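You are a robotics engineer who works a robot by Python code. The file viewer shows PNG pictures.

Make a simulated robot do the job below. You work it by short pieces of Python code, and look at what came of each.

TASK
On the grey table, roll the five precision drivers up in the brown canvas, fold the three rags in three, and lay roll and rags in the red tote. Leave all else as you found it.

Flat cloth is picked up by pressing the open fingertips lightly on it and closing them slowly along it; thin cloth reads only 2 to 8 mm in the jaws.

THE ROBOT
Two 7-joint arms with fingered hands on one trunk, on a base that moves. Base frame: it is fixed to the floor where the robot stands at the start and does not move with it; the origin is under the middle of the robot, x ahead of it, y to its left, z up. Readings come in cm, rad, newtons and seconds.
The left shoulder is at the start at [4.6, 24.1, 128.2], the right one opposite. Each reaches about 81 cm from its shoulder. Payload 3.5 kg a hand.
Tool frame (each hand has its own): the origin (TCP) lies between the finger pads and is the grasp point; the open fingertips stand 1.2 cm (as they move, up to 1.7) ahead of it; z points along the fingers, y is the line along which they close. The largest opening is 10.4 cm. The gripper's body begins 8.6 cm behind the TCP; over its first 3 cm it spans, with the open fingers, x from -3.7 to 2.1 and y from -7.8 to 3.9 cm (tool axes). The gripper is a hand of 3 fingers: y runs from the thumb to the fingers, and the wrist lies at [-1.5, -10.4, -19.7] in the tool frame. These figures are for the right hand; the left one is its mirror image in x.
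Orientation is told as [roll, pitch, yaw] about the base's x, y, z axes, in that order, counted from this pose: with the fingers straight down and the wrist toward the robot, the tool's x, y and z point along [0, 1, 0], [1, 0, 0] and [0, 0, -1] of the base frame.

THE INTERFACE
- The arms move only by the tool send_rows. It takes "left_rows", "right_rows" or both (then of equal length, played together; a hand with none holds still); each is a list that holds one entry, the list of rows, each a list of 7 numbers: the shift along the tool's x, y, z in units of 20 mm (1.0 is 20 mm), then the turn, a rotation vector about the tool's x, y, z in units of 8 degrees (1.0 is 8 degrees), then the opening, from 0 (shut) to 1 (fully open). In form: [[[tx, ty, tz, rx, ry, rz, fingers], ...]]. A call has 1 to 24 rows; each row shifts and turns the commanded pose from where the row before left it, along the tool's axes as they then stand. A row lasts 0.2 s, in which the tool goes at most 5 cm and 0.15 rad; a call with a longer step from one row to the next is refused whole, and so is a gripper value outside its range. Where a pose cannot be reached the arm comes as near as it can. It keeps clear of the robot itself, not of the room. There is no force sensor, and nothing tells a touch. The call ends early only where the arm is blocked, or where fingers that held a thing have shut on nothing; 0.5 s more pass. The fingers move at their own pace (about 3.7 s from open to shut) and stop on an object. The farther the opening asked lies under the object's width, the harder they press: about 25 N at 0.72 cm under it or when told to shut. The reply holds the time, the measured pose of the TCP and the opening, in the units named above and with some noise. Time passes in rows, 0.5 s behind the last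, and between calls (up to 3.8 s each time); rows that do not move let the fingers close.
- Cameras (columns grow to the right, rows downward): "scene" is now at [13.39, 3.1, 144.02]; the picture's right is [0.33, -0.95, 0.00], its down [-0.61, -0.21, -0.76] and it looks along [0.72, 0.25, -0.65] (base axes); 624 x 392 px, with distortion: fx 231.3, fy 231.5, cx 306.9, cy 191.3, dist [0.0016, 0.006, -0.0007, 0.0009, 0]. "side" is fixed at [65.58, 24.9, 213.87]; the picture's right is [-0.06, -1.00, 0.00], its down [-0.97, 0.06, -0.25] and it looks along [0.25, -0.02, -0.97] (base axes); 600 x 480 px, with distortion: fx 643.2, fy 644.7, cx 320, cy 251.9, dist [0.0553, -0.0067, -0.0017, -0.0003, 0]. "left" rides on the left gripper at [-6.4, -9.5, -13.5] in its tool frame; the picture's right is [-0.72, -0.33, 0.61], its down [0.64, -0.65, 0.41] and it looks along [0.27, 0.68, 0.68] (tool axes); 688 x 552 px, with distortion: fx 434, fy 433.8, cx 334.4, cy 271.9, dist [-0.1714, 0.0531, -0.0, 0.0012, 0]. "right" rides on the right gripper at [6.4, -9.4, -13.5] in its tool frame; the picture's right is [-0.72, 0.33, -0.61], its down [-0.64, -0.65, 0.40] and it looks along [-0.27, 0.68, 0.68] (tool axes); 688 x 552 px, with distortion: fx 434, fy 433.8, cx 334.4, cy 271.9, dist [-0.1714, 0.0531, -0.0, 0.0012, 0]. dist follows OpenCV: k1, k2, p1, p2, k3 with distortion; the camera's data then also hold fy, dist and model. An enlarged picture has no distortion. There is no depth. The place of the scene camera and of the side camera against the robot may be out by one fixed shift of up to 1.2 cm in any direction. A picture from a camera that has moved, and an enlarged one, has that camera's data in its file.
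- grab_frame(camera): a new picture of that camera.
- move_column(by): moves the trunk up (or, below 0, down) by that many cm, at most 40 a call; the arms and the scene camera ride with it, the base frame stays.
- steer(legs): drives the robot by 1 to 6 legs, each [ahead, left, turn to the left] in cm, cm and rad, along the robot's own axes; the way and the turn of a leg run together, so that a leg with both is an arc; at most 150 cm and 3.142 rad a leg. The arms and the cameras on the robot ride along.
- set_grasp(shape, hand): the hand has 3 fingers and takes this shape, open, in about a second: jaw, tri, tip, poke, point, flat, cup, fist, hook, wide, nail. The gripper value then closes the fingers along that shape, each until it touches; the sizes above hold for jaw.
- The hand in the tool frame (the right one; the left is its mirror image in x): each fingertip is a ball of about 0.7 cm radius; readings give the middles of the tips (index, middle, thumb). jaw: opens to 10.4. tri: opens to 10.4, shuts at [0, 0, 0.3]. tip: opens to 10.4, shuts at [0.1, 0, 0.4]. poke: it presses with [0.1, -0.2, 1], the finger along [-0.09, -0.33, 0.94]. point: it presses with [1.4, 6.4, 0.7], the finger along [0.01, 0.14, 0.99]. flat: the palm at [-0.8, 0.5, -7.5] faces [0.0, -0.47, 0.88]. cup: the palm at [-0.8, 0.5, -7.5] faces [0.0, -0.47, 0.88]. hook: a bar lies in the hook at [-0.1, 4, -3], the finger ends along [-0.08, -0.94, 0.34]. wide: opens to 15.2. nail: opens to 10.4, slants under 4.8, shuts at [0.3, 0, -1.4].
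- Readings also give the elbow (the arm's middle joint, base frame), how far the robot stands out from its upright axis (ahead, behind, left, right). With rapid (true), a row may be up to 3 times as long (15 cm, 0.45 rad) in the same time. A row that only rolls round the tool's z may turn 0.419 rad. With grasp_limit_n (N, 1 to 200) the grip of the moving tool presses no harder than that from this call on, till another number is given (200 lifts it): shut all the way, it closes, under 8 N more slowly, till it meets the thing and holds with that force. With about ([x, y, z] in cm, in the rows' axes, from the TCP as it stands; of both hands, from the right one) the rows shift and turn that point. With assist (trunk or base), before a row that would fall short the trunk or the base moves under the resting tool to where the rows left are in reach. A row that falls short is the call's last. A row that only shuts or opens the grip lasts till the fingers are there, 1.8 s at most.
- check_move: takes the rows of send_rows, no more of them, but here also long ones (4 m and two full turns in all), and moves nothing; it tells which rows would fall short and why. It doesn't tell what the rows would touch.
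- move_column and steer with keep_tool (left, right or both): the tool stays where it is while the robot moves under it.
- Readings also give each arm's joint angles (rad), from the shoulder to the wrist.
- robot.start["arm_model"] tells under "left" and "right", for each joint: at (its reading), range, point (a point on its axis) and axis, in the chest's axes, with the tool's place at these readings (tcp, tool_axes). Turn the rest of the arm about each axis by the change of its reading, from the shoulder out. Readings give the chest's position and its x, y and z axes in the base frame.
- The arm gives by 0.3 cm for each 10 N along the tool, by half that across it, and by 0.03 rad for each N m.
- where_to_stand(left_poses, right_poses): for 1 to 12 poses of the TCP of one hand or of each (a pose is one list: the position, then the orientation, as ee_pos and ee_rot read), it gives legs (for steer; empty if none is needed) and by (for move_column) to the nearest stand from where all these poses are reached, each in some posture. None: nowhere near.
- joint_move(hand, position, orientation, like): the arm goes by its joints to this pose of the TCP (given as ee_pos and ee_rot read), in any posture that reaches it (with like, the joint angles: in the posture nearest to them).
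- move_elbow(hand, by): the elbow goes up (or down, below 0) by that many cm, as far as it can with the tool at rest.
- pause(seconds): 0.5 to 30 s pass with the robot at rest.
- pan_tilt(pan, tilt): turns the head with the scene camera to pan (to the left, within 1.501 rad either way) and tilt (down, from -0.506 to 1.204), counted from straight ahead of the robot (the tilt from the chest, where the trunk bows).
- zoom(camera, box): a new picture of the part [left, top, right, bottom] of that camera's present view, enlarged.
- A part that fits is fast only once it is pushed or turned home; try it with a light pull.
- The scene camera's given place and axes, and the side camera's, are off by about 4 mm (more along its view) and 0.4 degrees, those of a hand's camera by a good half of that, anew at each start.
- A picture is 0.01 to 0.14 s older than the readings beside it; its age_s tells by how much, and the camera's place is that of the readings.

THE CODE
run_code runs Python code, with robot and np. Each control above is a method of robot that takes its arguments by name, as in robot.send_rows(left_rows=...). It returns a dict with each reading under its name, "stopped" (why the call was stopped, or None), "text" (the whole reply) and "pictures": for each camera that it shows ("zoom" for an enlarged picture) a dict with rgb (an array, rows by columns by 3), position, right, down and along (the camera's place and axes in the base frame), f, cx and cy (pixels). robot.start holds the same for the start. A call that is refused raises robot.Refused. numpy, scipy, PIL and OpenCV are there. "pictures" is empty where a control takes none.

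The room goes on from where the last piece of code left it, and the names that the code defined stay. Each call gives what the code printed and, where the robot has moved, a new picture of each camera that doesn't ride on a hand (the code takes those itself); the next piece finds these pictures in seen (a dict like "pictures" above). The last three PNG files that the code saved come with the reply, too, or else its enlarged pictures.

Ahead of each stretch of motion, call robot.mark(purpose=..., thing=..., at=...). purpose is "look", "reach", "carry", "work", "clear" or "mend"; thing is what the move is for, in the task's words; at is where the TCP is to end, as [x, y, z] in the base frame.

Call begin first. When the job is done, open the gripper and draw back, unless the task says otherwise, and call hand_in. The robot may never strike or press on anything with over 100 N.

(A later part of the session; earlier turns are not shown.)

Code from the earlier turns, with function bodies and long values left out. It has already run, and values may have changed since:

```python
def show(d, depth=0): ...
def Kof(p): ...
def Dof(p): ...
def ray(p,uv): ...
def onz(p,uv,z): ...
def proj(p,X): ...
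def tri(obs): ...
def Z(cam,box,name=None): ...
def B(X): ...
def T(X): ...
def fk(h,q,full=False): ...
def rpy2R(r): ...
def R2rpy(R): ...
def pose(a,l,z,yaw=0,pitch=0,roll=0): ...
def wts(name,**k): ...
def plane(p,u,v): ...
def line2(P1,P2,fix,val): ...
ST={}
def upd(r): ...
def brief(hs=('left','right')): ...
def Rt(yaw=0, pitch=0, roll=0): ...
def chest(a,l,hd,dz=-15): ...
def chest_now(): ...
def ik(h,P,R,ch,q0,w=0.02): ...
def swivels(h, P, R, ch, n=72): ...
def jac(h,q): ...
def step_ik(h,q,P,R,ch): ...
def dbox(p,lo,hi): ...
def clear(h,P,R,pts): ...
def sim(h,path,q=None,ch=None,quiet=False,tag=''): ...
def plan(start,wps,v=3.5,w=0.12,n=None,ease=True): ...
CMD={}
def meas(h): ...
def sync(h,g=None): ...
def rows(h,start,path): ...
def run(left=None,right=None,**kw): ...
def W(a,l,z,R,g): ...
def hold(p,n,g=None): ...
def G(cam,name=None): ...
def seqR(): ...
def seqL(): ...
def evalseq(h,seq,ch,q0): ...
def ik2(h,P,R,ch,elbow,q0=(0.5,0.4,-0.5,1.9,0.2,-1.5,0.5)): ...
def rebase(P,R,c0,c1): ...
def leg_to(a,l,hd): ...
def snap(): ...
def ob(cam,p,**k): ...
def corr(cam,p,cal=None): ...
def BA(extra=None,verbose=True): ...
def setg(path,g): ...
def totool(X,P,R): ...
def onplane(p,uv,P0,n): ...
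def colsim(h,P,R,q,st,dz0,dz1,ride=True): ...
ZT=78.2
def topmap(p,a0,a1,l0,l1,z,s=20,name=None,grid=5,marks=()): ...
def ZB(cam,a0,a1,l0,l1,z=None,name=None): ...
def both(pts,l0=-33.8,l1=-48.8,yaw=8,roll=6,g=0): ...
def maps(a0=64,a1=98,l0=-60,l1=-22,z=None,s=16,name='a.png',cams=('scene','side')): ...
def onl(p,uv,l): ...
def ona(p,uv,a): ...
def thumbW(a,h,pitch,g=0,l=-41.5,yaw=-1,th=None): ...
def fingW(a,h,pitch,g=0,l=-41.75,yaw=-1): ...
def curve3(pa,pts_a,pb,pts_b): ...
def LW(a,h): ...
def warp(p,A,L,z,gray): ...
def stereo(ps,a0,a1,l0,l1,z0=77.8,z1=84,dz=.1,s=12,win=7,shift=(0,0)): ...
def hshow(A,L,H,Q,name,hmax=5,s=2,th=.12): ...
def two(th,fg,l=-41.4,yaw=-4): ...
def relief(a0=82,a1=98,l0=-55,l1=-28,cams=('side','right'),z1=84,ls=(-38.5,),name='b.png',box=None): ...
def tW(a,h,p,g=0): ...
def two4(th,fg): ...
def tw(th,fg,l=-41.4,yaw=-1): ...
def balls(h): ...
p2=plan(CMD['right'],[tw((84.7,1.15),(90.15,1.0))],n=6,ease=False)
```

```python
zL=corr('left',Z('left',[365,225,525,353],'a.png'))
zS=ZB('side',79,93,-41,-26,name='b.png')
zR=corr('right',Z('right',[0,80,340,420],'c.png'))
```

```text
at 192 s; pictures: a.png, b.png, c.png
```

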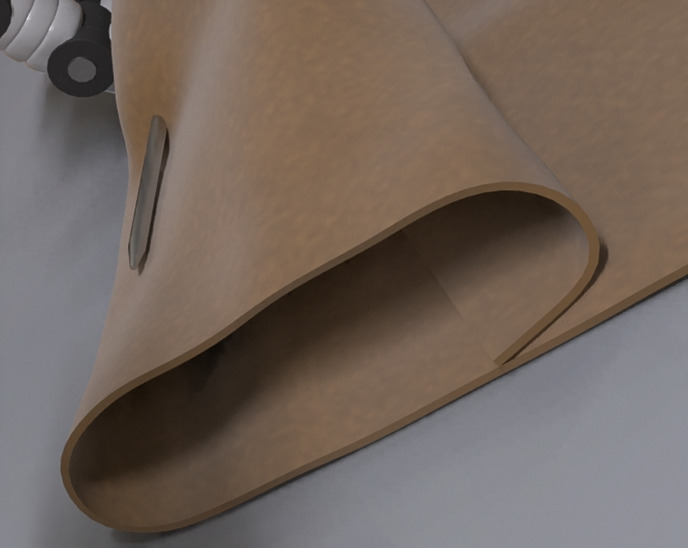

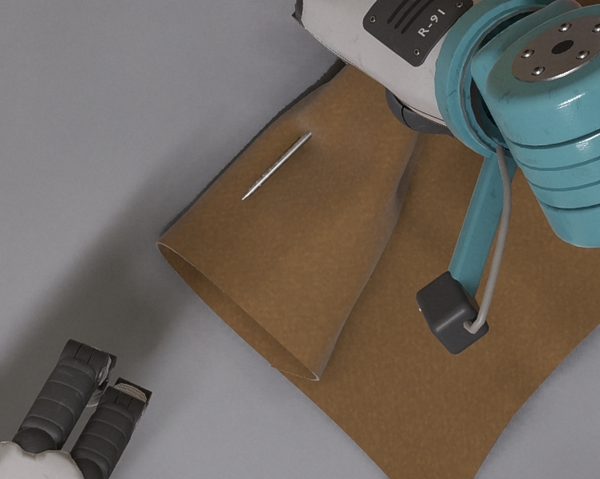

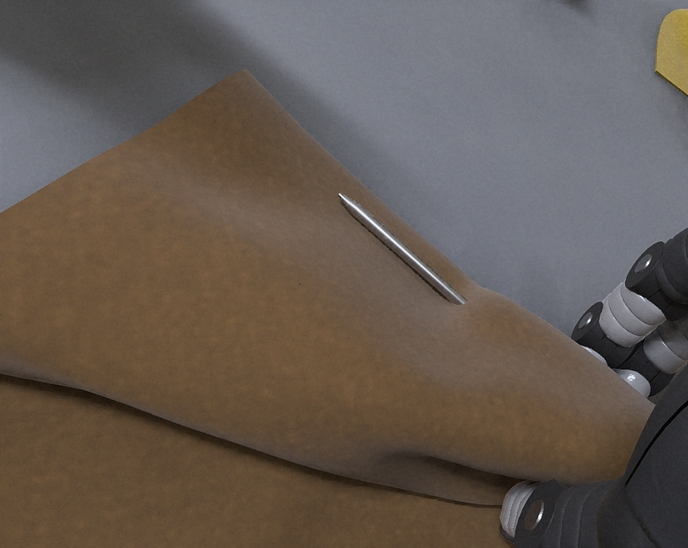

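```python
RL=Rt(-76,-20,-12)
tipsL=np.array([[-.6,.7,.4],[1.1,.7,.4],[0,-.8,.3]])
print((tipsL@RL.T).round(2))
zt=ZT+1.12-(tipsL@RL.T)[:,2].min()
print(zt)
la=plan(CMD['left'],[W(80.3,-26.5,82.8,Rt(-75,-22,-7),0),W(78.9,-30.0,zt+.5,RL,0),W(79.3,-30.4,zt,RL,0)],v=1.8)
la=[(p,R,max(0,4-0.6*(i+1))) for i,(p,R,g) in enumerate(la)]
lb=plan(la[-1],[W(83.4,-30.4,zt,RL,0)],n=8,ease=False)
print(len(la),len(lb))
sim('left',la+lb)
r=robot.check_move(left_rows=[rows('left',CMD['left'],la+lb)]);print(r['text'][:600])
# clearance of left body to right camera
pr,Rr=meas('right');camR=pr+Rr@np.array([6.4,-9.4,-13.5]);print(camR)
for p,R,g in (la+lb)[-10::3]:
    print((R.T@(camR-p)).round(1))
```

```text
[[-0.47 -0.89 -0.01]
 [ 1.17 -0.6  -0.34]
 [-0.22  0.62 -0.55]]
79.86936353939524
9 8
 left 17 rows err 0.02 lim 0.45(j3) {'wall': 62.9, 'back': 36.1, 'table': 9.0, 'tote': 38.5} q [ 1.44  0.85 -2.1   1.72 -0.01  0.28  1.29] el [ 75.   6. 112.]
every row is in reach
left fingertips at the last pose, as now bent (base frame): [[82.5, 35.6, 80.5], [83.4, 36.9, 80.1], [78.3, 38.8, 78.6]]
[ 78.37 -34.99  93.26]
[-3.9  8.8 -9.9]
[ -5.3   8.3 -10.3]
[ -6.8   8.  -10.2]
[ -8.2   7.6 -10. ]
at 192 s; pictures: scene, side
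```

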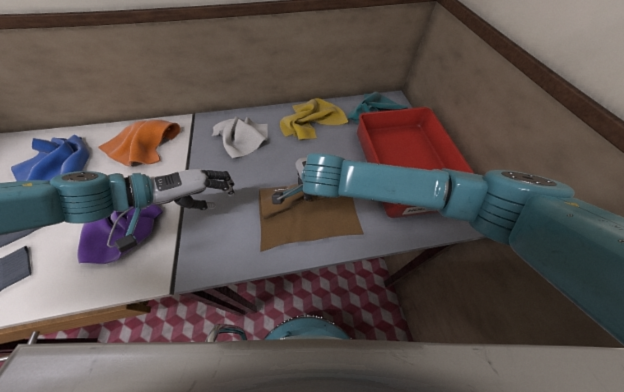

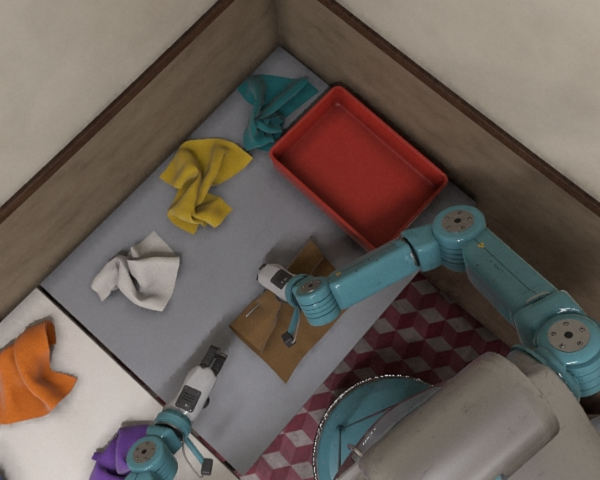

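```python
la=plan(CMD['left'],[W(79.6,-26.3,82.6,Rt(-75,-22,-7),0),W(78.7,-30.0,zt+.4,RL,0),W(79.4,-30.4,zt,RL,0)],v=1.8)
la=[(p,R,max(0,4-0.6*(i+1))) for i,(p,R,g) in enumerate(la)]
lb=plan(la[-1],[W(82.0,-30.4,zt,RL,0)],n=5,ease=False)
robot.mark(purpose='work',thing='brown canvas roll',at=B(lb[-1][0]).tolist())
run(left=la+lb)
print(balls('left'),balls('right'))
G('left','a.png'); G('right','b.png'); maps(68,96,-58,-24,name='c.png')
```

```text
left at [ 82.02 -30.41  79.85] err [ 0.02 -0.01 -0.02] rot [0.1 0.1 0.2] w 0.0
[[81.25, -30.61, 1.52], [83.13, -30.51, 1.19], [81.95, -29.99, 1.18]] [[89.63, -40.88, 0.98], [89.62, -42.68, 1.04], [85.3, -41.44, 1.14]]
at 197 s; pictures: scene, side, a.png, b.png, c.png
```

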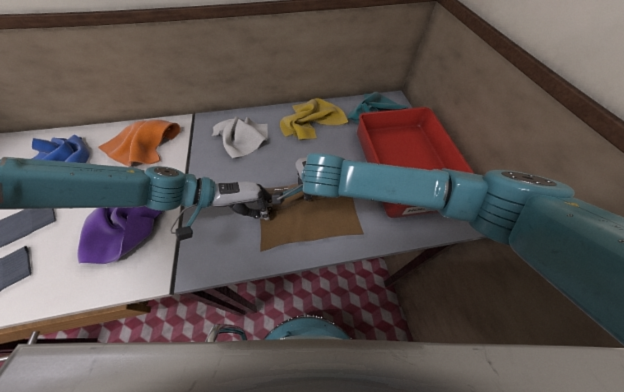

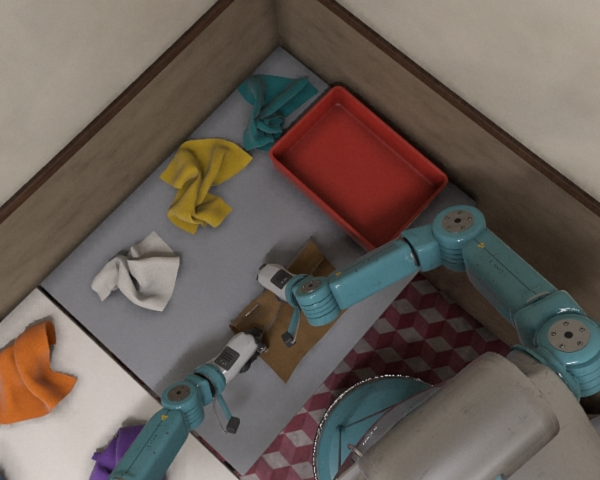

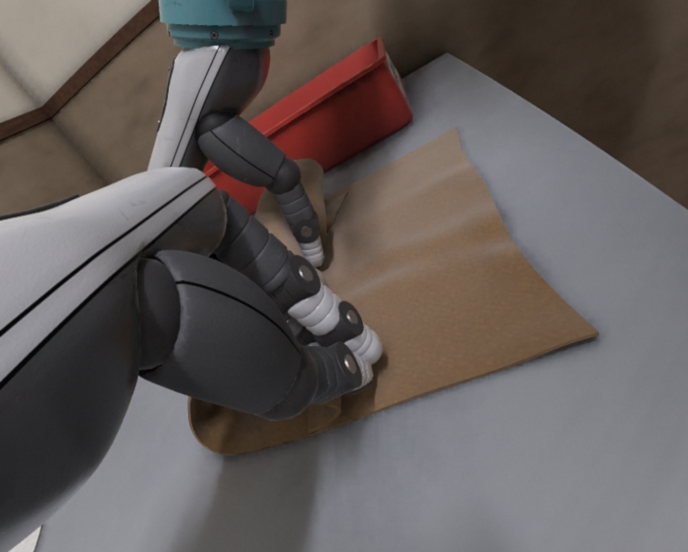

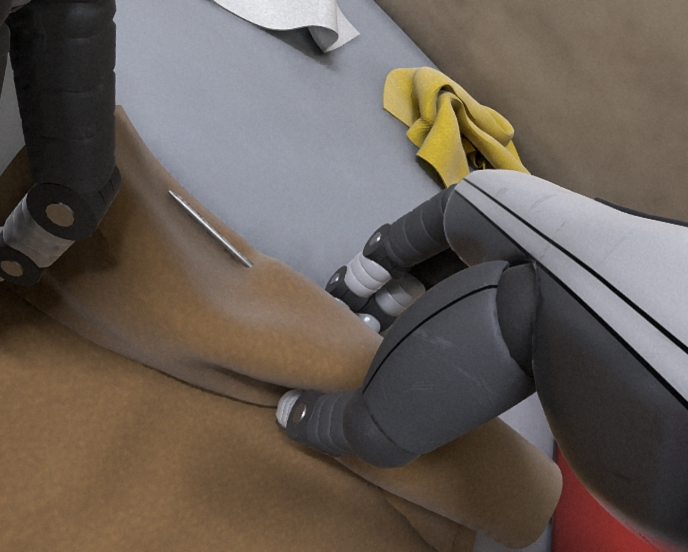

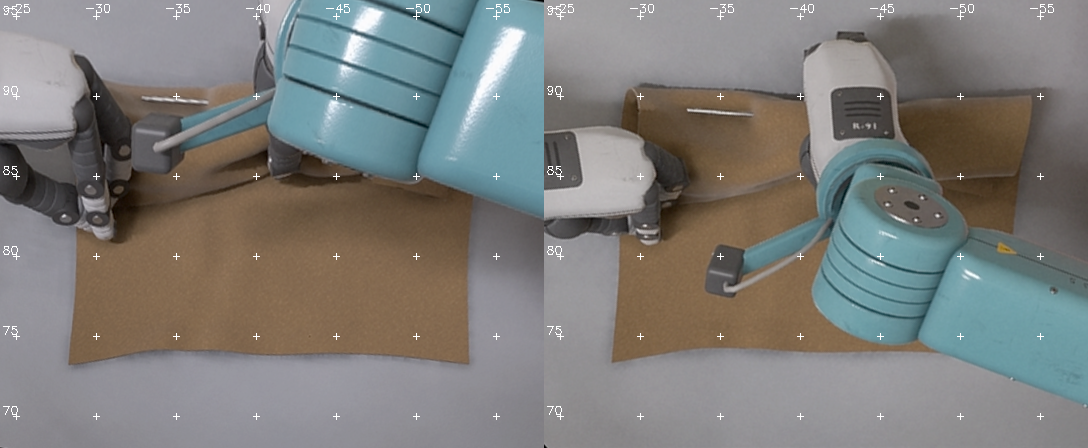

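```python
Z('left',[180,320,420,500],'a.png'); Z('right',[0,180,300,420],'b.png'); ZB('scene',79,93,-41,-25,name='c.png')
```

```text
at 201 s; pictures: a.png, b.png, c.png
```

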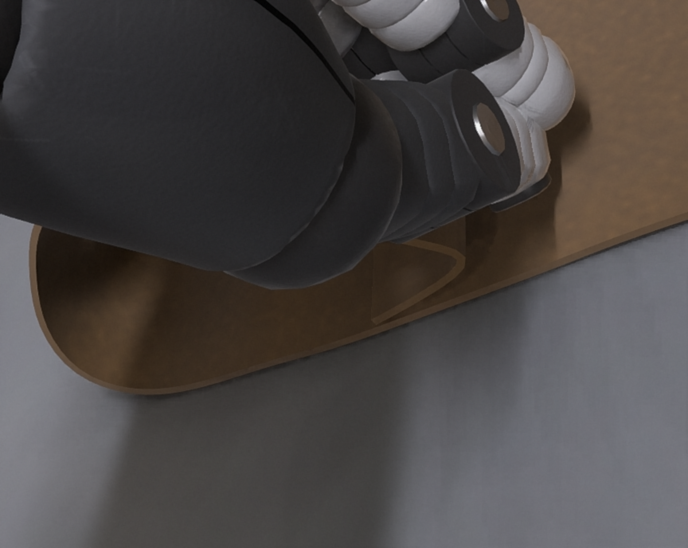

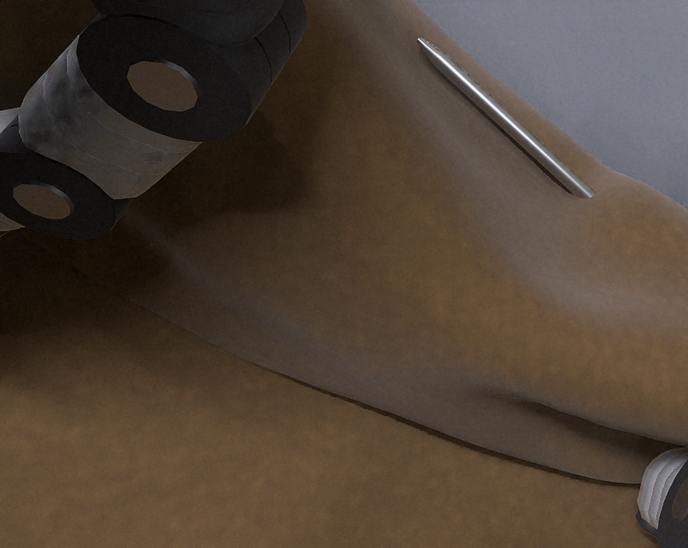

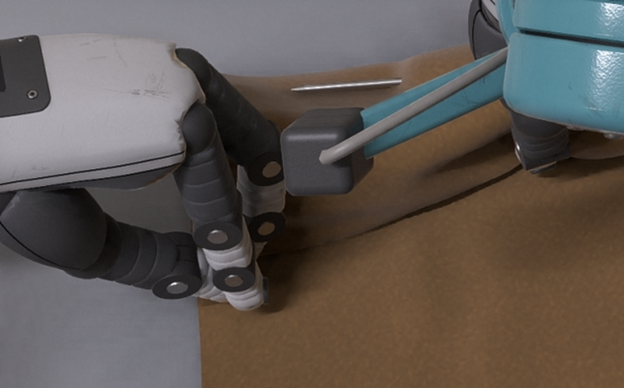

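```python
la=plan(CMD['left'],[W(80.9,-29.6,81.6,Rt(-76,-21,-10),0),W(82.0,-25.0,84.6,Rt(-75,-23,-4),0),W(93.5,-20.5,85.5,Rt(-72,-25,3),0)],v=2.6)
print(len(la)); sim('left',la)
g0=CMD['right'][2];print(g0)
THc=np.array([0,-2.2,.3])
def tp(a,h,p,g=g0): return thumbW(a,h,p,g,l=-41.45,yaw=-1,th=THc)
ra=plan(CMD['right'],[tp(87.5,1.35,-12),tp(91.5,1.4,-32),tp(94.5,1.35,-50)],v=1.3,w=.075)
print(len(ra),ra[-1][0]); sim('right',ra)
r=robot.check_move(right_rows=[rows('right',CMD['right'],ra)]);print(r['text'][:300])
```

```text
10
 left 10 rows err 0.00 lim 0.46(j3) {'wall': 63.2, 'back': 31.8, 'table': 9.9, 'tote': 39.0} q [ 1.49  1.11 -1.97  1.66 -0.02  0.36  1.15] el [ 70.  11. 115.]
4.002063829413594
14 [ 95.68 -41.47  81.43]
 right 14 rows err 0.02 lim 0.60(j2) {'wall': 10.4, 'back': 41.7, 'table': 2.5, 'tote': 6.6} q [ 0.92  0.19 -1.69  1.38 -0.83 -1.22  1.93] el [ 63. -65.  98.]
every row is in reach
right fingertips at the last pose, as now bent (base frame): [[97.8, 39.9, 82.8], [99.0, 38.6, 82.8], [96.2, 37.5, 79.5]]
at 204 s; pictures: scene, side
```

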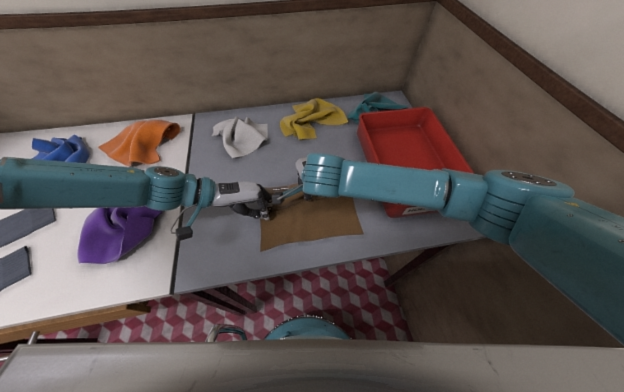

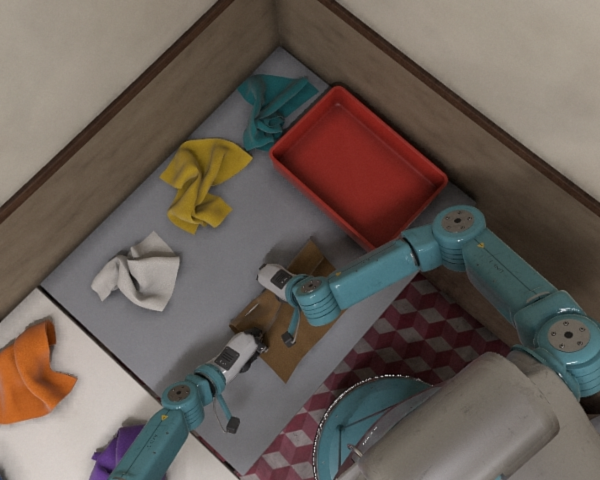

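```python
ra=plan(CMD['right'],[tp(87.5,1.35,-12),tp(91.5,1.4,-31),tp(94.5,1.35,-48)],v=1.3,w=.075)
robot.mark(purpose='work',thing='brown canvas roll',at=B(ra[-1][0]).tolist())
R_=hold(CMD['right'],5)+ra
L_=la+hold(la[-1],len(R_)-len(la))
run(left=L_,right=R_,grasp_limit_n=9)
print(balls('right'))
G('left','a.png'); G('right','b.png'); maps(76,104,-58,-24,name='c.png')
```

```text
left at [ 93.45 -20.53  85.52] err [-0.05 -0.03  0.02] rot [-0.2  0.   0.1] w 0.0
right at [ 95.78 -41.5   81.41] err [ 0.03 -0.03  0.02] rot [-0.2  0.1 -0. ] w 2.66
[[97.49, -40.95, 4.41], [97.37, -42.61, 4.46], [94.61, -41.48, 1.44]]
at 209 s; pictures: scene, side, a.png, b.png, c.png
```

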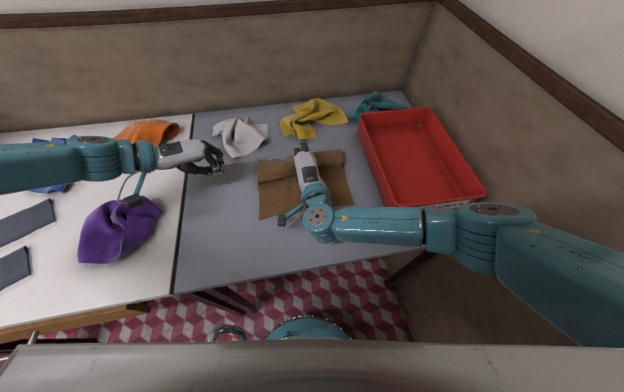

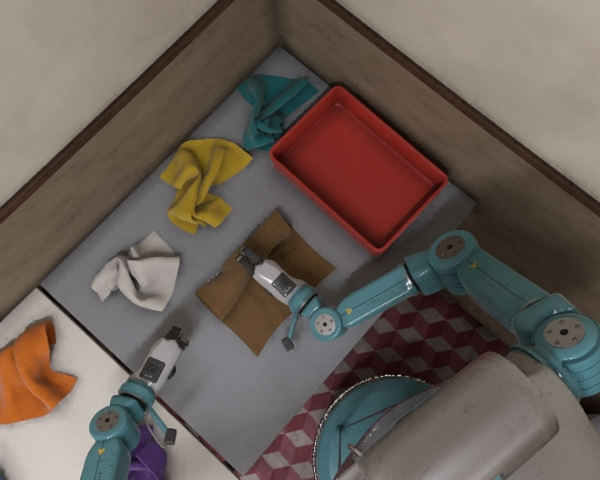

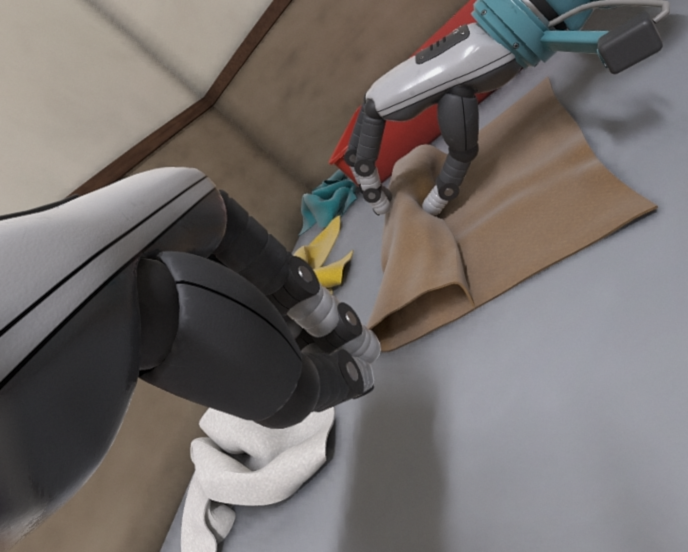

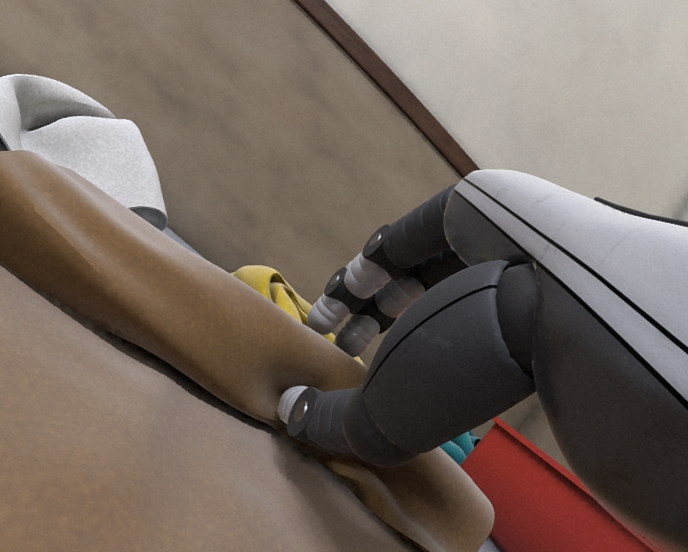

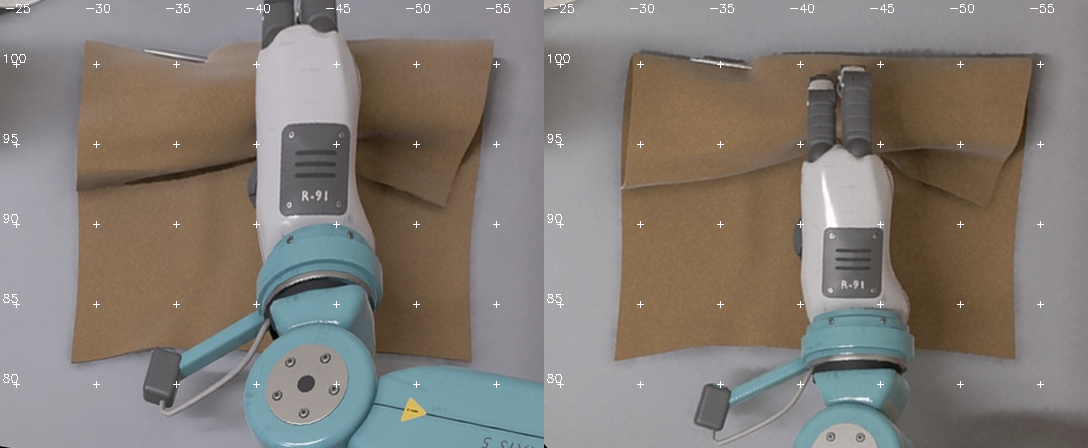

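```python
Z('left',[350,130,570,360],'a.png'); Z('right',[0,150,520,552],'b.png'); ZB('side',88,103,-56,-27,name='c.png')
```

```text
at 209 s; pictures: a.png, b.png, c.png
```

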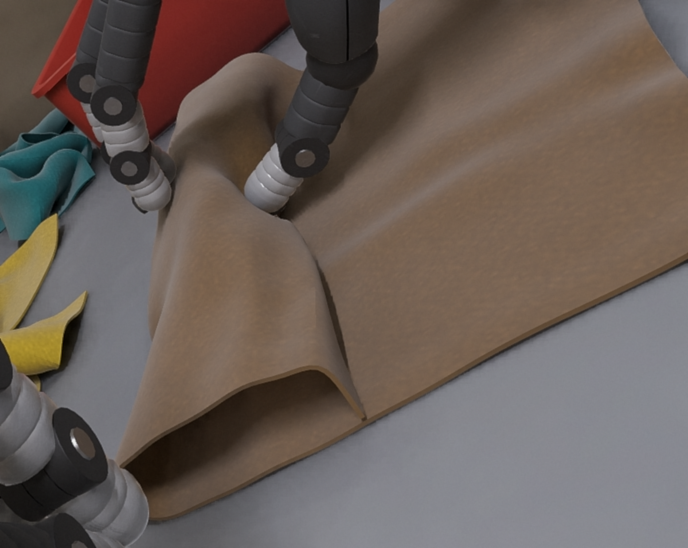

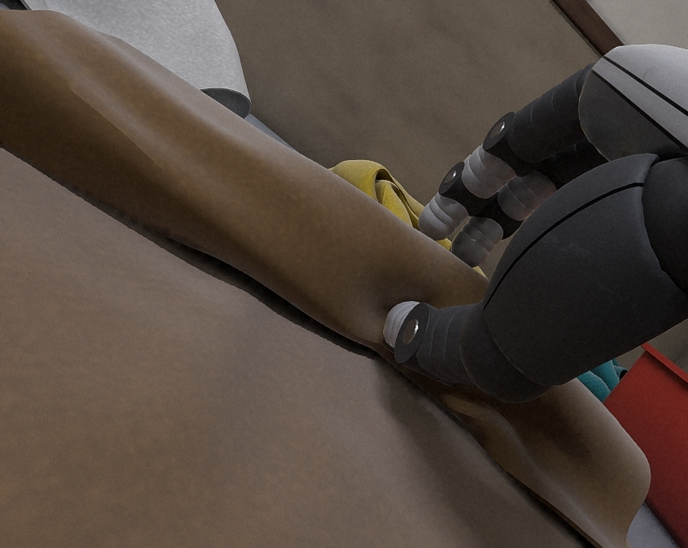

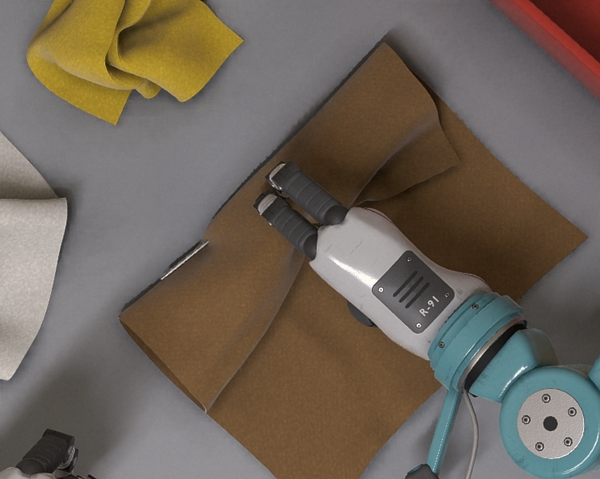

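```python
zL=corr('left',Z('left',[365,255,495,359],'a.png')); zR=corr('right',Z('right',[240,370,500,552],'b.png')); zS=ZB('scene',88,103,-56,-27,name='c.png')
```

```text
at 209 s; pictures: a.png, b.png, c.png
```

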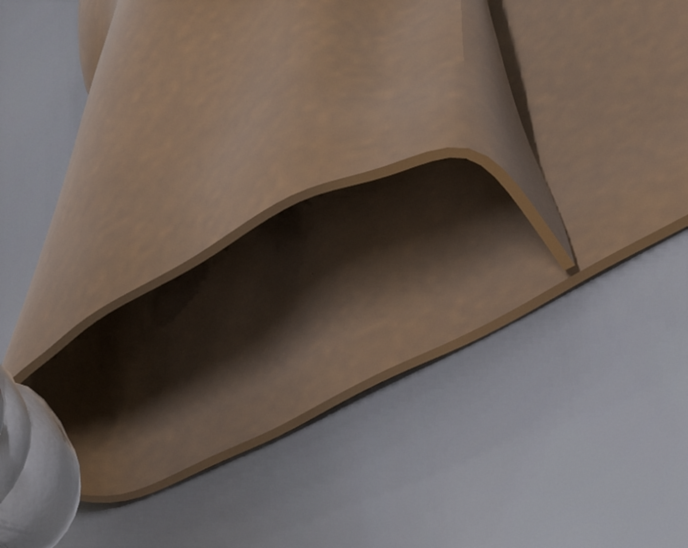

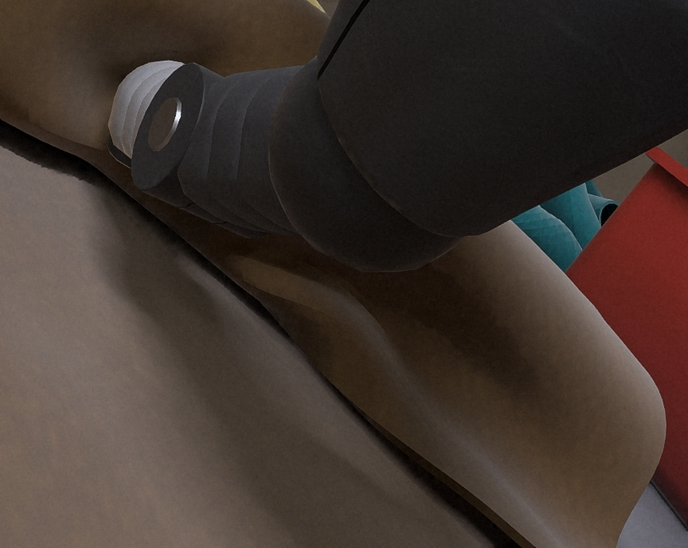

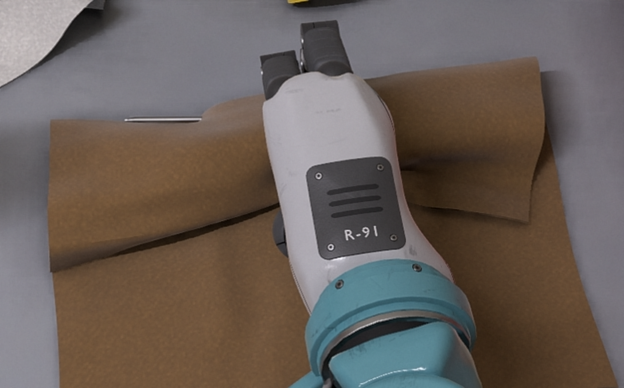

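```python
relief(90,103,-55,-27,cams=('scene','side'),z1=82.5,ls=(-31,-35,-38.5,-47,-50),name='a.png')
relief(90,103,-55,-27,cams=('side','left'),z1=82.5,ls=(-31,-35,-38.5,-41),name='b.png')
pR=corr('right',G('right'))
# silhouette of the roll's top in the right camera: rays
for uv in [(100,197),(200,255),(280,312),(310,330),(345,352),(460,467)]:
    for a in (96.5,97.5):
        print(uv,a,np.round(T(ona(pR,uv,a)) if False else ona(pR,uv,a),2))
```

```text
-31 103.0:-0.4 102.5:-0.2 102.0:2.6 101.5:2.9 101.0:0.9 100.5:1.0 100.0:1.0 99.5:4.3 99.0:0.5 98.5:2.5 98.0:2.5 97.5:2.6 97.0:2.6 96.5:2.6 96.0:2.6 95.5:2.6 95.0:2.6 94.5:2.6 94.0:2.5 93.5:2.3 93.0:2.2 92.5:2.1 92.0:0.8 91.5:-0.1 91.0:-0.1 90.5:-0.1
-35 103.0:-0.3 102.5:-0.3 101.0:0.2 100.5:0.3 100.0:1.1 99.5:1.2 97.0:3.1 96.5:3.2 96.0:3.2 95.5:3.1 95.0:3.1 94.5:3.0 94.0:2.7 93.5:2.7 93.0:1.0 92.5:1.0 92.0:1.1 91.5:-0.1 91.0:-0.1 90.5:-0.1
-38.5 103.0:2.0 102.5:0.5 102.0:0.4 101.5:0.8 101.0:1.1 100.5:1.1 100.0:1.1 99.5:1.2 99.0:1.4 98.5:1.6 98.0:1.7 97.5:3.2 97.0:3.0 96.5:3.0 96.0:3.6 95.5:3.6 95.0:3.6 94.5:0.6 94.0:0.6 93.5:0.6 93.0:0.7 92.5:-0.1 92.0:-0.1 91.5:-0.1 91.0:-0.1 90.5:-0.1
-47 103.0:0.3 102.5:0.8 102.0:0.8 101.5:1.2 101.0:1.4 100.5:1.6 100.0:1.7 99.5:2.9 98.5:3.9 98.0:3.7 97.5:3.7 97.0:3.7 96.5:3.7 96.0:3.5 95.5:3.4 95.0:3.4 94.5:1.8 94.0:1.9 93.5:2.0 93.0:0.2 92.5:0.3 92.0:4.1 91.5:4.1 91.0:4.2 90.5:-0.0
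-50 103.0:-0.0 102.5:-0.2 102.0:3.1 101.5:3.1 101.0:1.6 100.5:1.7 100.0:1.8 99.5:2.9 99.0:-0.2 98.5:-0.2 98.0:3.2 97.5:3.2 97.0:3.2 96.5:3.3 96.0:3.3 95.5:3.2 95.0:3.2 94.0:3.9 93.5:0.4 93.0:0.4 92.5:0.4 92.0:0.4 91.5:0.4 91.0:0.5 90.5:4.0
-31 103.0:2.7 102.5:1.0 102.0:4.1 101.5:4.1 101.0:4.2 99.5:0.1 99.0:1.5 98.5:1.4 97.5:0.1 97.0:2.9 96.5:2.9 96.0:2.9 95.5:2.9 95.0:2.9 94.5:2.9 94.0:2.9 93.5:3.1 93.0:3.1 92.5:1.2 92.0:1.3 91.5:1.5 91.0:0.2 90.5:0.2
-35 103.0:4.1 102.5:0.1 101.5:3.2 101.0:3.2 100.5:1.2 100.0:1.7 99.5:1.7 99.0:3.7 98.0:0.9 97.5:1.0 97.0:2.4 96.5:3.9 96.0:1.5 95.5:3.5 95.0:3.3 94.5:3.3 94.0:2.9 93.5:2.9 93.0:1.9 92.5:1.9 92.0:2.3 91.5:0.3 91.0:0.3 90.5:0.3
-38.5 103.0:2.0 102.5:2.1 102.0:3.2 101.5:0.5 101.0:1.2 100.5:1.2 100.0:1.2 99.5:4.0 99.0:-0.3 98.5:2.3 98.0:2.5 97.5:4.1 97.0:3.4 96.5:1.3 96.0:1.5 95.5:1.5 95.0:4.3 94.5:0.1 94.0:0.5 93.5:0.6 93.0:0.6 92.5:0.6 92.0:0.2 91.5:0.2 91.0:1.6 90.5:-0.4
-41 103.0:2.2 102.5:2.3 102.0:2.9 101.5:2.9 101.0:1.5 100.5:1.5 100.0:1.0 99.5:1.1 99.0:2.4 98.5:2.4 98.0:3.2 97.5:2.2 97.0:4.0 96.5:-0.1 96.0:-0.1 95.0:1.1 94.5:1.1 94.0:0.1 93.5:0.1 93.0:4.1 92.5:0.5 92.0:0.7 91.5:0.8 91.0:0.9 90.5:1.0
(100, 197) 96.5 [ 96.5  -31.14  80.73]
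(100, 197) 97.5 [ 97.5  -30.93  80.57]
(200, 255) 96.5 [ 96.5  -35.29  81.48]
(200, 255) 97.5 [ 97.5  -35.32  81.37]
(280, 312) 96.5 [ 96.5  -39.11  81.76]
(280, 312) 97.5 [ 97.5  -39.37  81.66]
(310, 330) 96.5 [ 96.5  -40.57  81.97]
(310, 330) 97.5 [ 97.5  -40.91  81.88]
(345, 352) 96.5 [ 96.5  -42.39  82.19]
(345, 352) 97.5 [ 97.5  -42.85  82.11]
(460, 467) 96.5 [ 96.5  -51.37  81.32]
(460, 467) 97.5 [ 97.5  -52.36  81.19]
at 209 s; pictures: a.png, b.png
```

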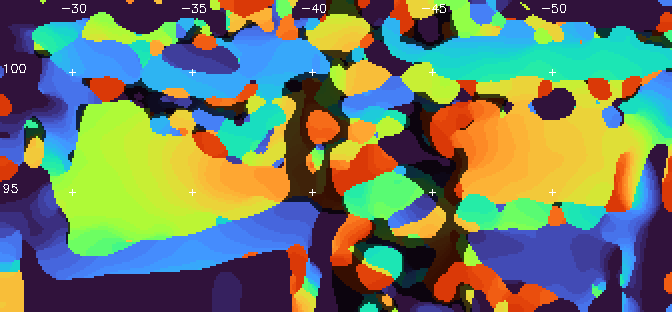

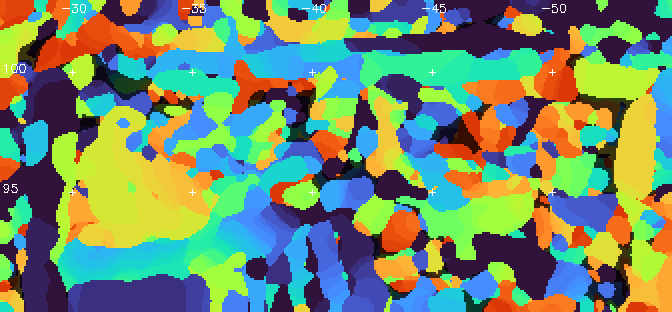

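```python
def tw2(th,fg): return two(th,fg,l=-41.5,yaw=-1)
p1=plan(CMD['right'],[tw2((94.4,1.3),(98.9,4.7)),tw2((94.5,1.2),(101.0,3.4)),tw2((94.6,1.15),(101.35,1.7))],v=1.0,w=.085)
print(len(p1),[round(float(x[2]),1) for x in p1]); sim('right',p1)
robot.mark(purpose='work',thing='brown canvas roll',at=B(p1[-1][0]).tolist())
run(right=p1,grasp_limit_n=3)
print(balls('right'))
Z('left',[340,130,570,360],'a.png'); G('right','b.png'); maps(76,104,-58,-24,name='c.png')
```

```text
11 [4.0, 4.1, 4.2, 4.5, 4.8, 5.1, 5.4, 5.4, 5.4, 5.3, 5.3]
 right 11 rows err 0.00 lim 0.51(j2) {'wall': 12.4, 'back': 32.6, 'table': 3.6, 'tote': 6.8} q [ 1.18  0.11 -1.49  1.24  0.37 -1.07  1.22] el [ 68. -64. 104.]
right at [ 97.94 -41.5   79.96] err [-0.   -0.   -0.01] rot [0.1 0.1 0. ] w 5.25
[[101.42, -40.96, 1.68], [101.36, -42.66, 1.72], [94.46, -41.42, 1.14]]
at 212 s; pictures: scene, side, a.png, b.png, c.png
```

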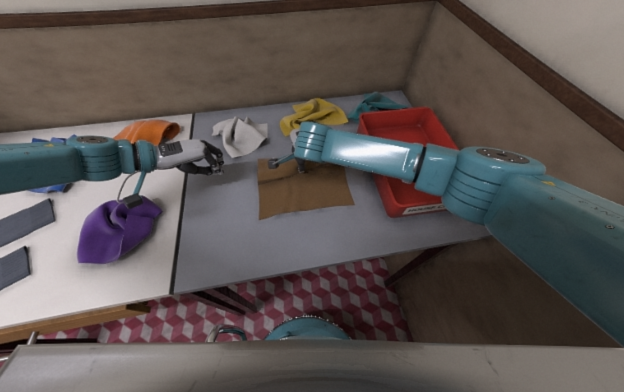

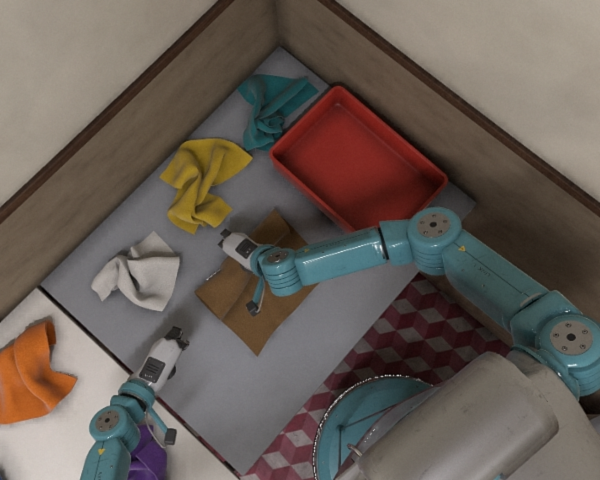

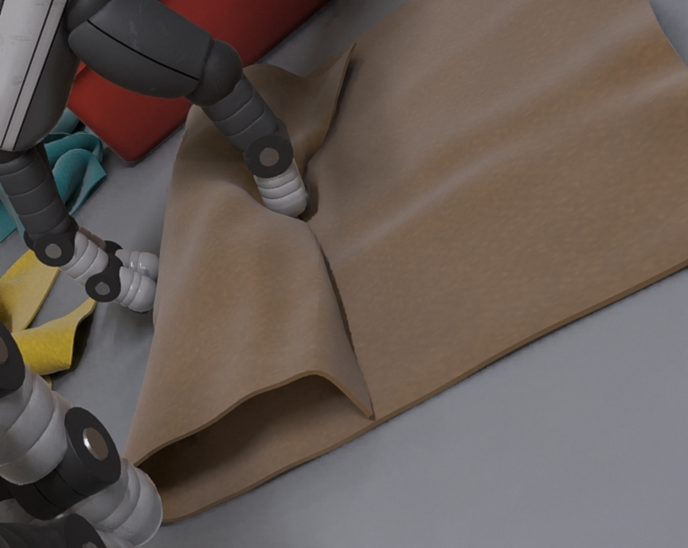

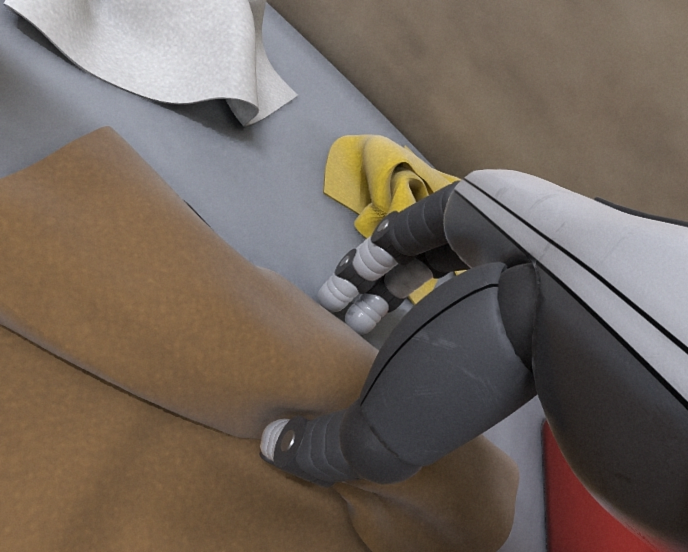

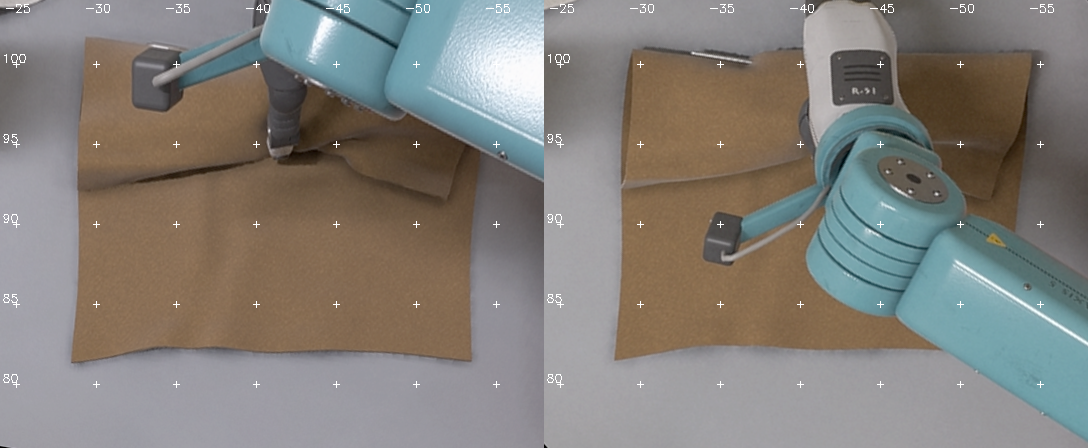

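```python
p1=plan(CMD['right'],[tw2((94.8,1.1),(100.6,1.8)),tw2((94.8,1.1),(99.7,2.75)),tw2((94.6,1.1),(98.7,3.4))],n=9,ease=False)
print(len(p1),[round(float(x[2]),1) for x in p1]); sim('right',p1)
run(right=p1,grasp_limit_n=3)
print(balls('right'))
Z('left',[340,130,570,360],'a.png'); G('right','b.png'); maps(76,104,-58,-24,name='c.png')
```

```text
9 [4.4, 4.2, 4.1, 3.9, 3.7, 3.6, 3.5, 3.4, 3.3]
 right 9 rows err 0.00 lim 0.54(j2) {'wall': 12.4, 'back': 33.6, 'table': 7.3, 'tote': 8.3} q [ 1.03  0.21 -1.6   1.47 -0.31 -1.13  1.63] el [ 65. -66. 100.]
right at [ 96.51 -41.56  80.72] err [ 0.03 -0.07 -0.03] rot [0.  0.2 0. ] w 3.03
[[98.51, -40.99, 3.12], [98.57, -42.62, 3.29], [94.75, -41.49, 1.08]]
at 214 s; pictures: scene, side, a.png, b.png, c.png
```

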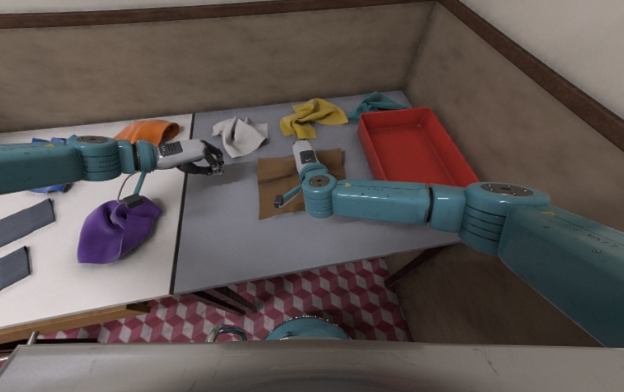

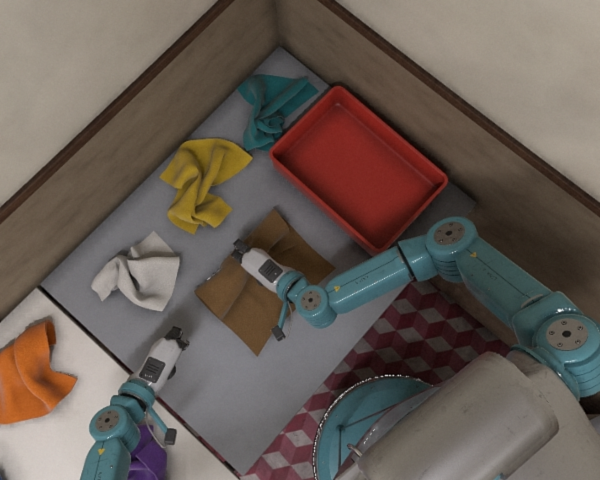

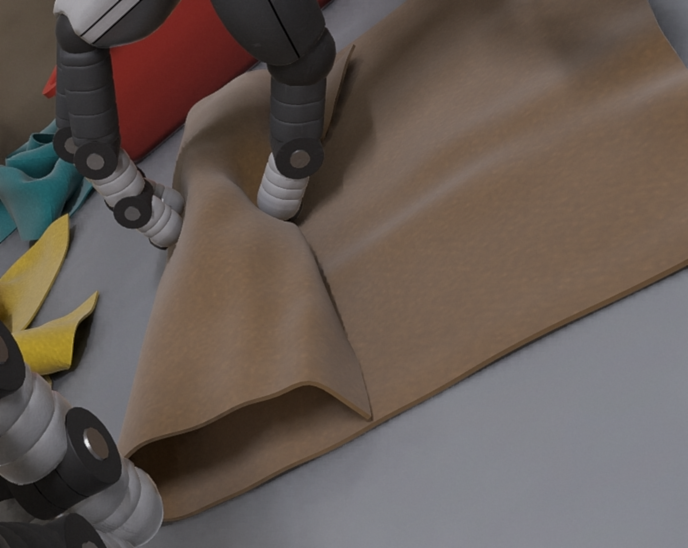

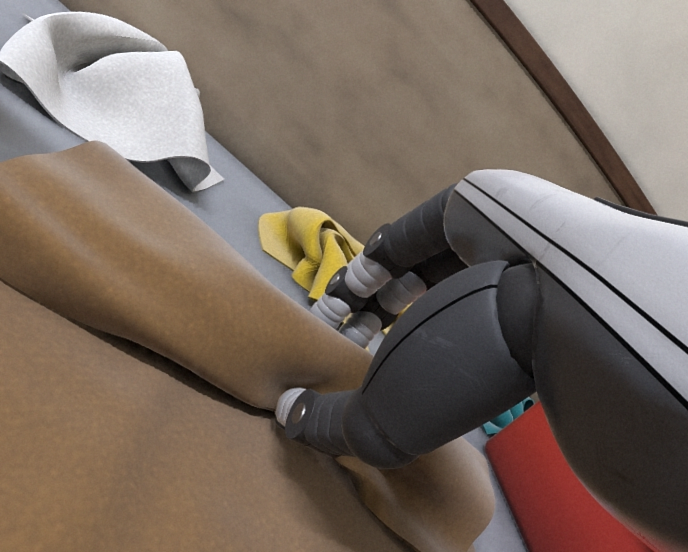

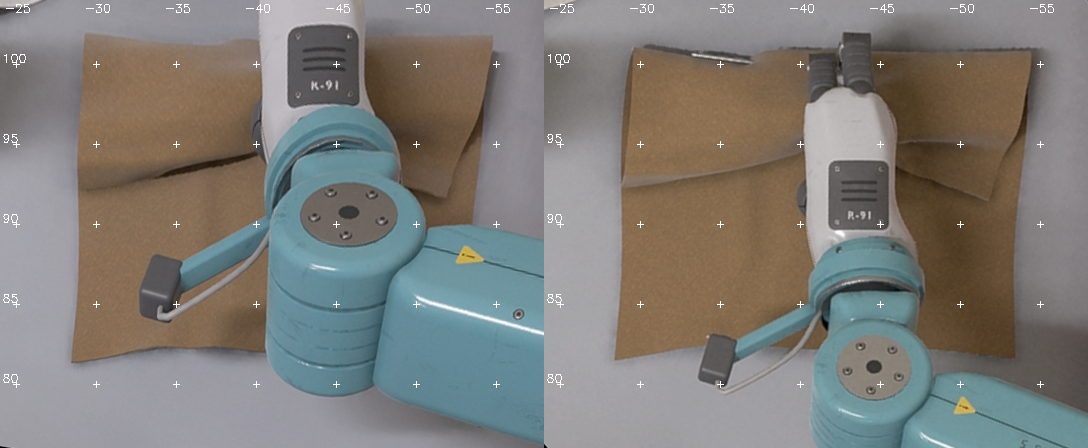

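```python
zL=corr('left',Z('left',[365,170,465,250],'a.png')); zR=corr('right',Z('right',[200,270,420,470],'b.png')); zS=ZB('side',93,103,-50,-34,name='c.png')
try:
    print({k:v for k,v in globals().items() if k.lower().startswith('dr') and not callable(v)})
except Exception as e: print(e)
```

```text
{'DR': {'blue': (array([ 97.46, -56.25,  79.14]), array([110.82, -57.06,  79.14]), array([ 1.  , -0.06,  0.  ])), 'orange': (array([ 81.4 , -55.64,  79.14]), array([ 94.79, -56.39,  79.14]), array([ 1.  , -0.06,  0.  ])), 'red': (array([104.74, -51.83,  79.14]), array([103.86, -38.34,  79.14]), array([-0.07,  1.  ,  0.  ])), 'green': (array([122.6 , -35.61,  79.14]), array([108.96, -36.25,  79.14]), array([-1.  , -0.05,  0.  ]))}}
at 214 s; pictures: a.png, b.png, c.png
```

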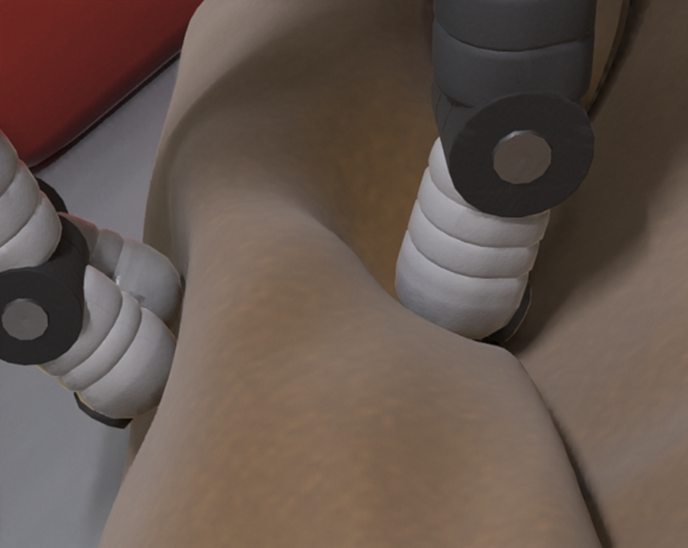

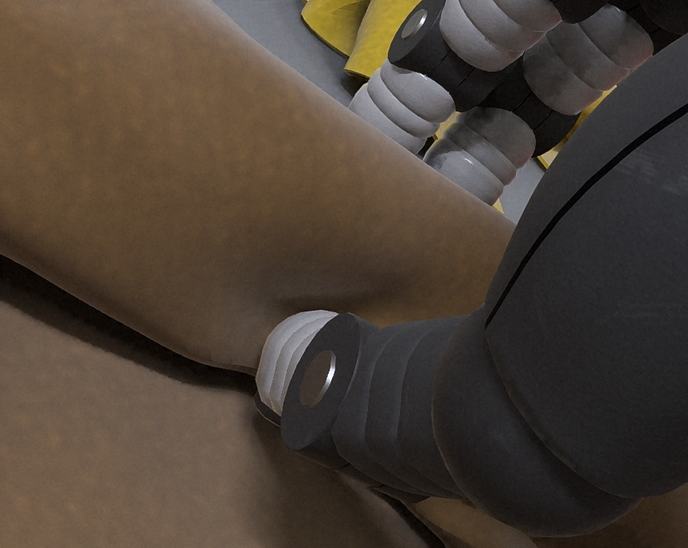

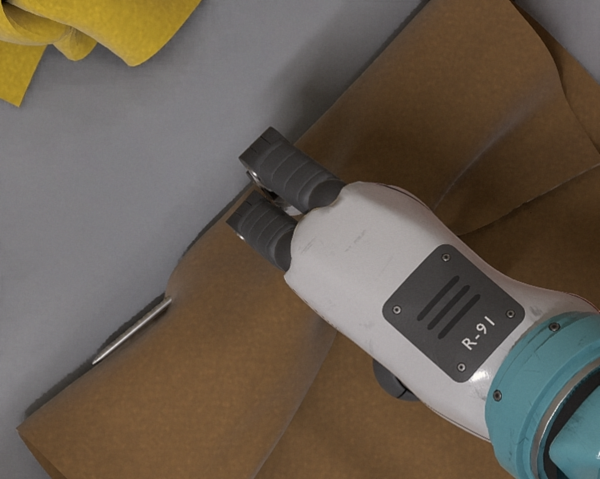

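```python
p0=corr('side',robot.start['pictures']['side'])
import cv2
from PIL import Image
aa=np.arange(112,78,-0.04);ll=np.arange(-46,-62,-0.04)
A,L=np.meshgrid(aa,ll,indexing='ij')
P=B(np.stack([A.ravel(),L.ravel(),np.full(A.size,79.0)],1))
uv=proj(p0,P).reshape(A.shape+(2,)).astype(np.float32)
im=cv2.remap(np.ascontiguousarray(p0['rgb']),uv[...,0],uv[...,1],cv2.INTER_CUBIC)
for k in range(0,400,25): im[:8,k]=255
Image.fromarray(im).save('a.png')
```

```text
at 214 s; pictures: a.png
```

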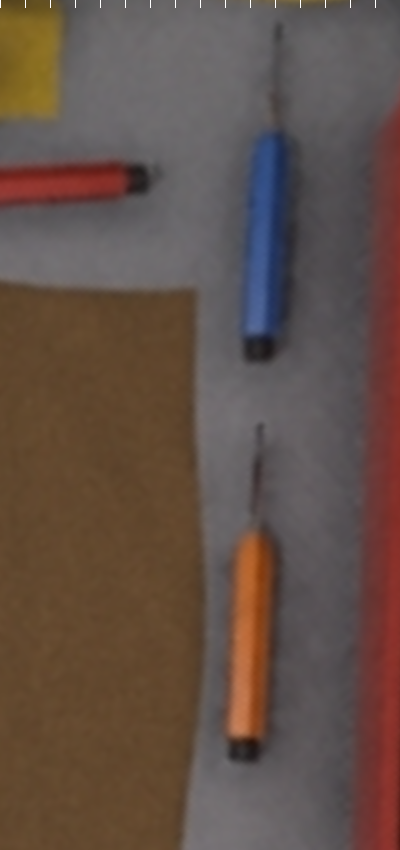

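```python
p1=plan(CMD['right'],[tw2((94.45,1.1),(98.3,2.85)),tw2((93.9,1.1),(97.3,2.85)),tw2((93.0,1.1),(96.4,2.9))],n=8,ease=False)
print(len(p1),[round(float(x[2]),1) for x in p1]); sim('right',p1)
run(right=p1,grasp_limit_n=4)
print(balls('right'))
Z('left',[340,130,570,360],'a.png'); G('right','b.png'); maps(76,104,-58,-24,name='c.png')
```

```text
8 [3.1, 3.0, 2.9, 2.8, 2.6, 2.4, 2.4, 2.4]
 right 8 rows err 0.02 lim 0.61(j2) {'wall': 11.7, 'back': 38.7, 'table': 7.3, 'tote': 8.4} q [ 1.01  0.24 -1.6   1.55 -0.31 -1.18  1.62] el [ 64. -67. 100.]
right at [ 94.59 -41.51  80.6 ] err [ 0.06 -0.02  0.09] rot [0.1 0.2 0.1] w 2.26
[[96.38, -40.95, 2.92], [96.43, -42.65, 3.01], [93.13, -41.45, 1.2]]
at 216 s; pictures: scene, side, a.png, b.png, c.png
```

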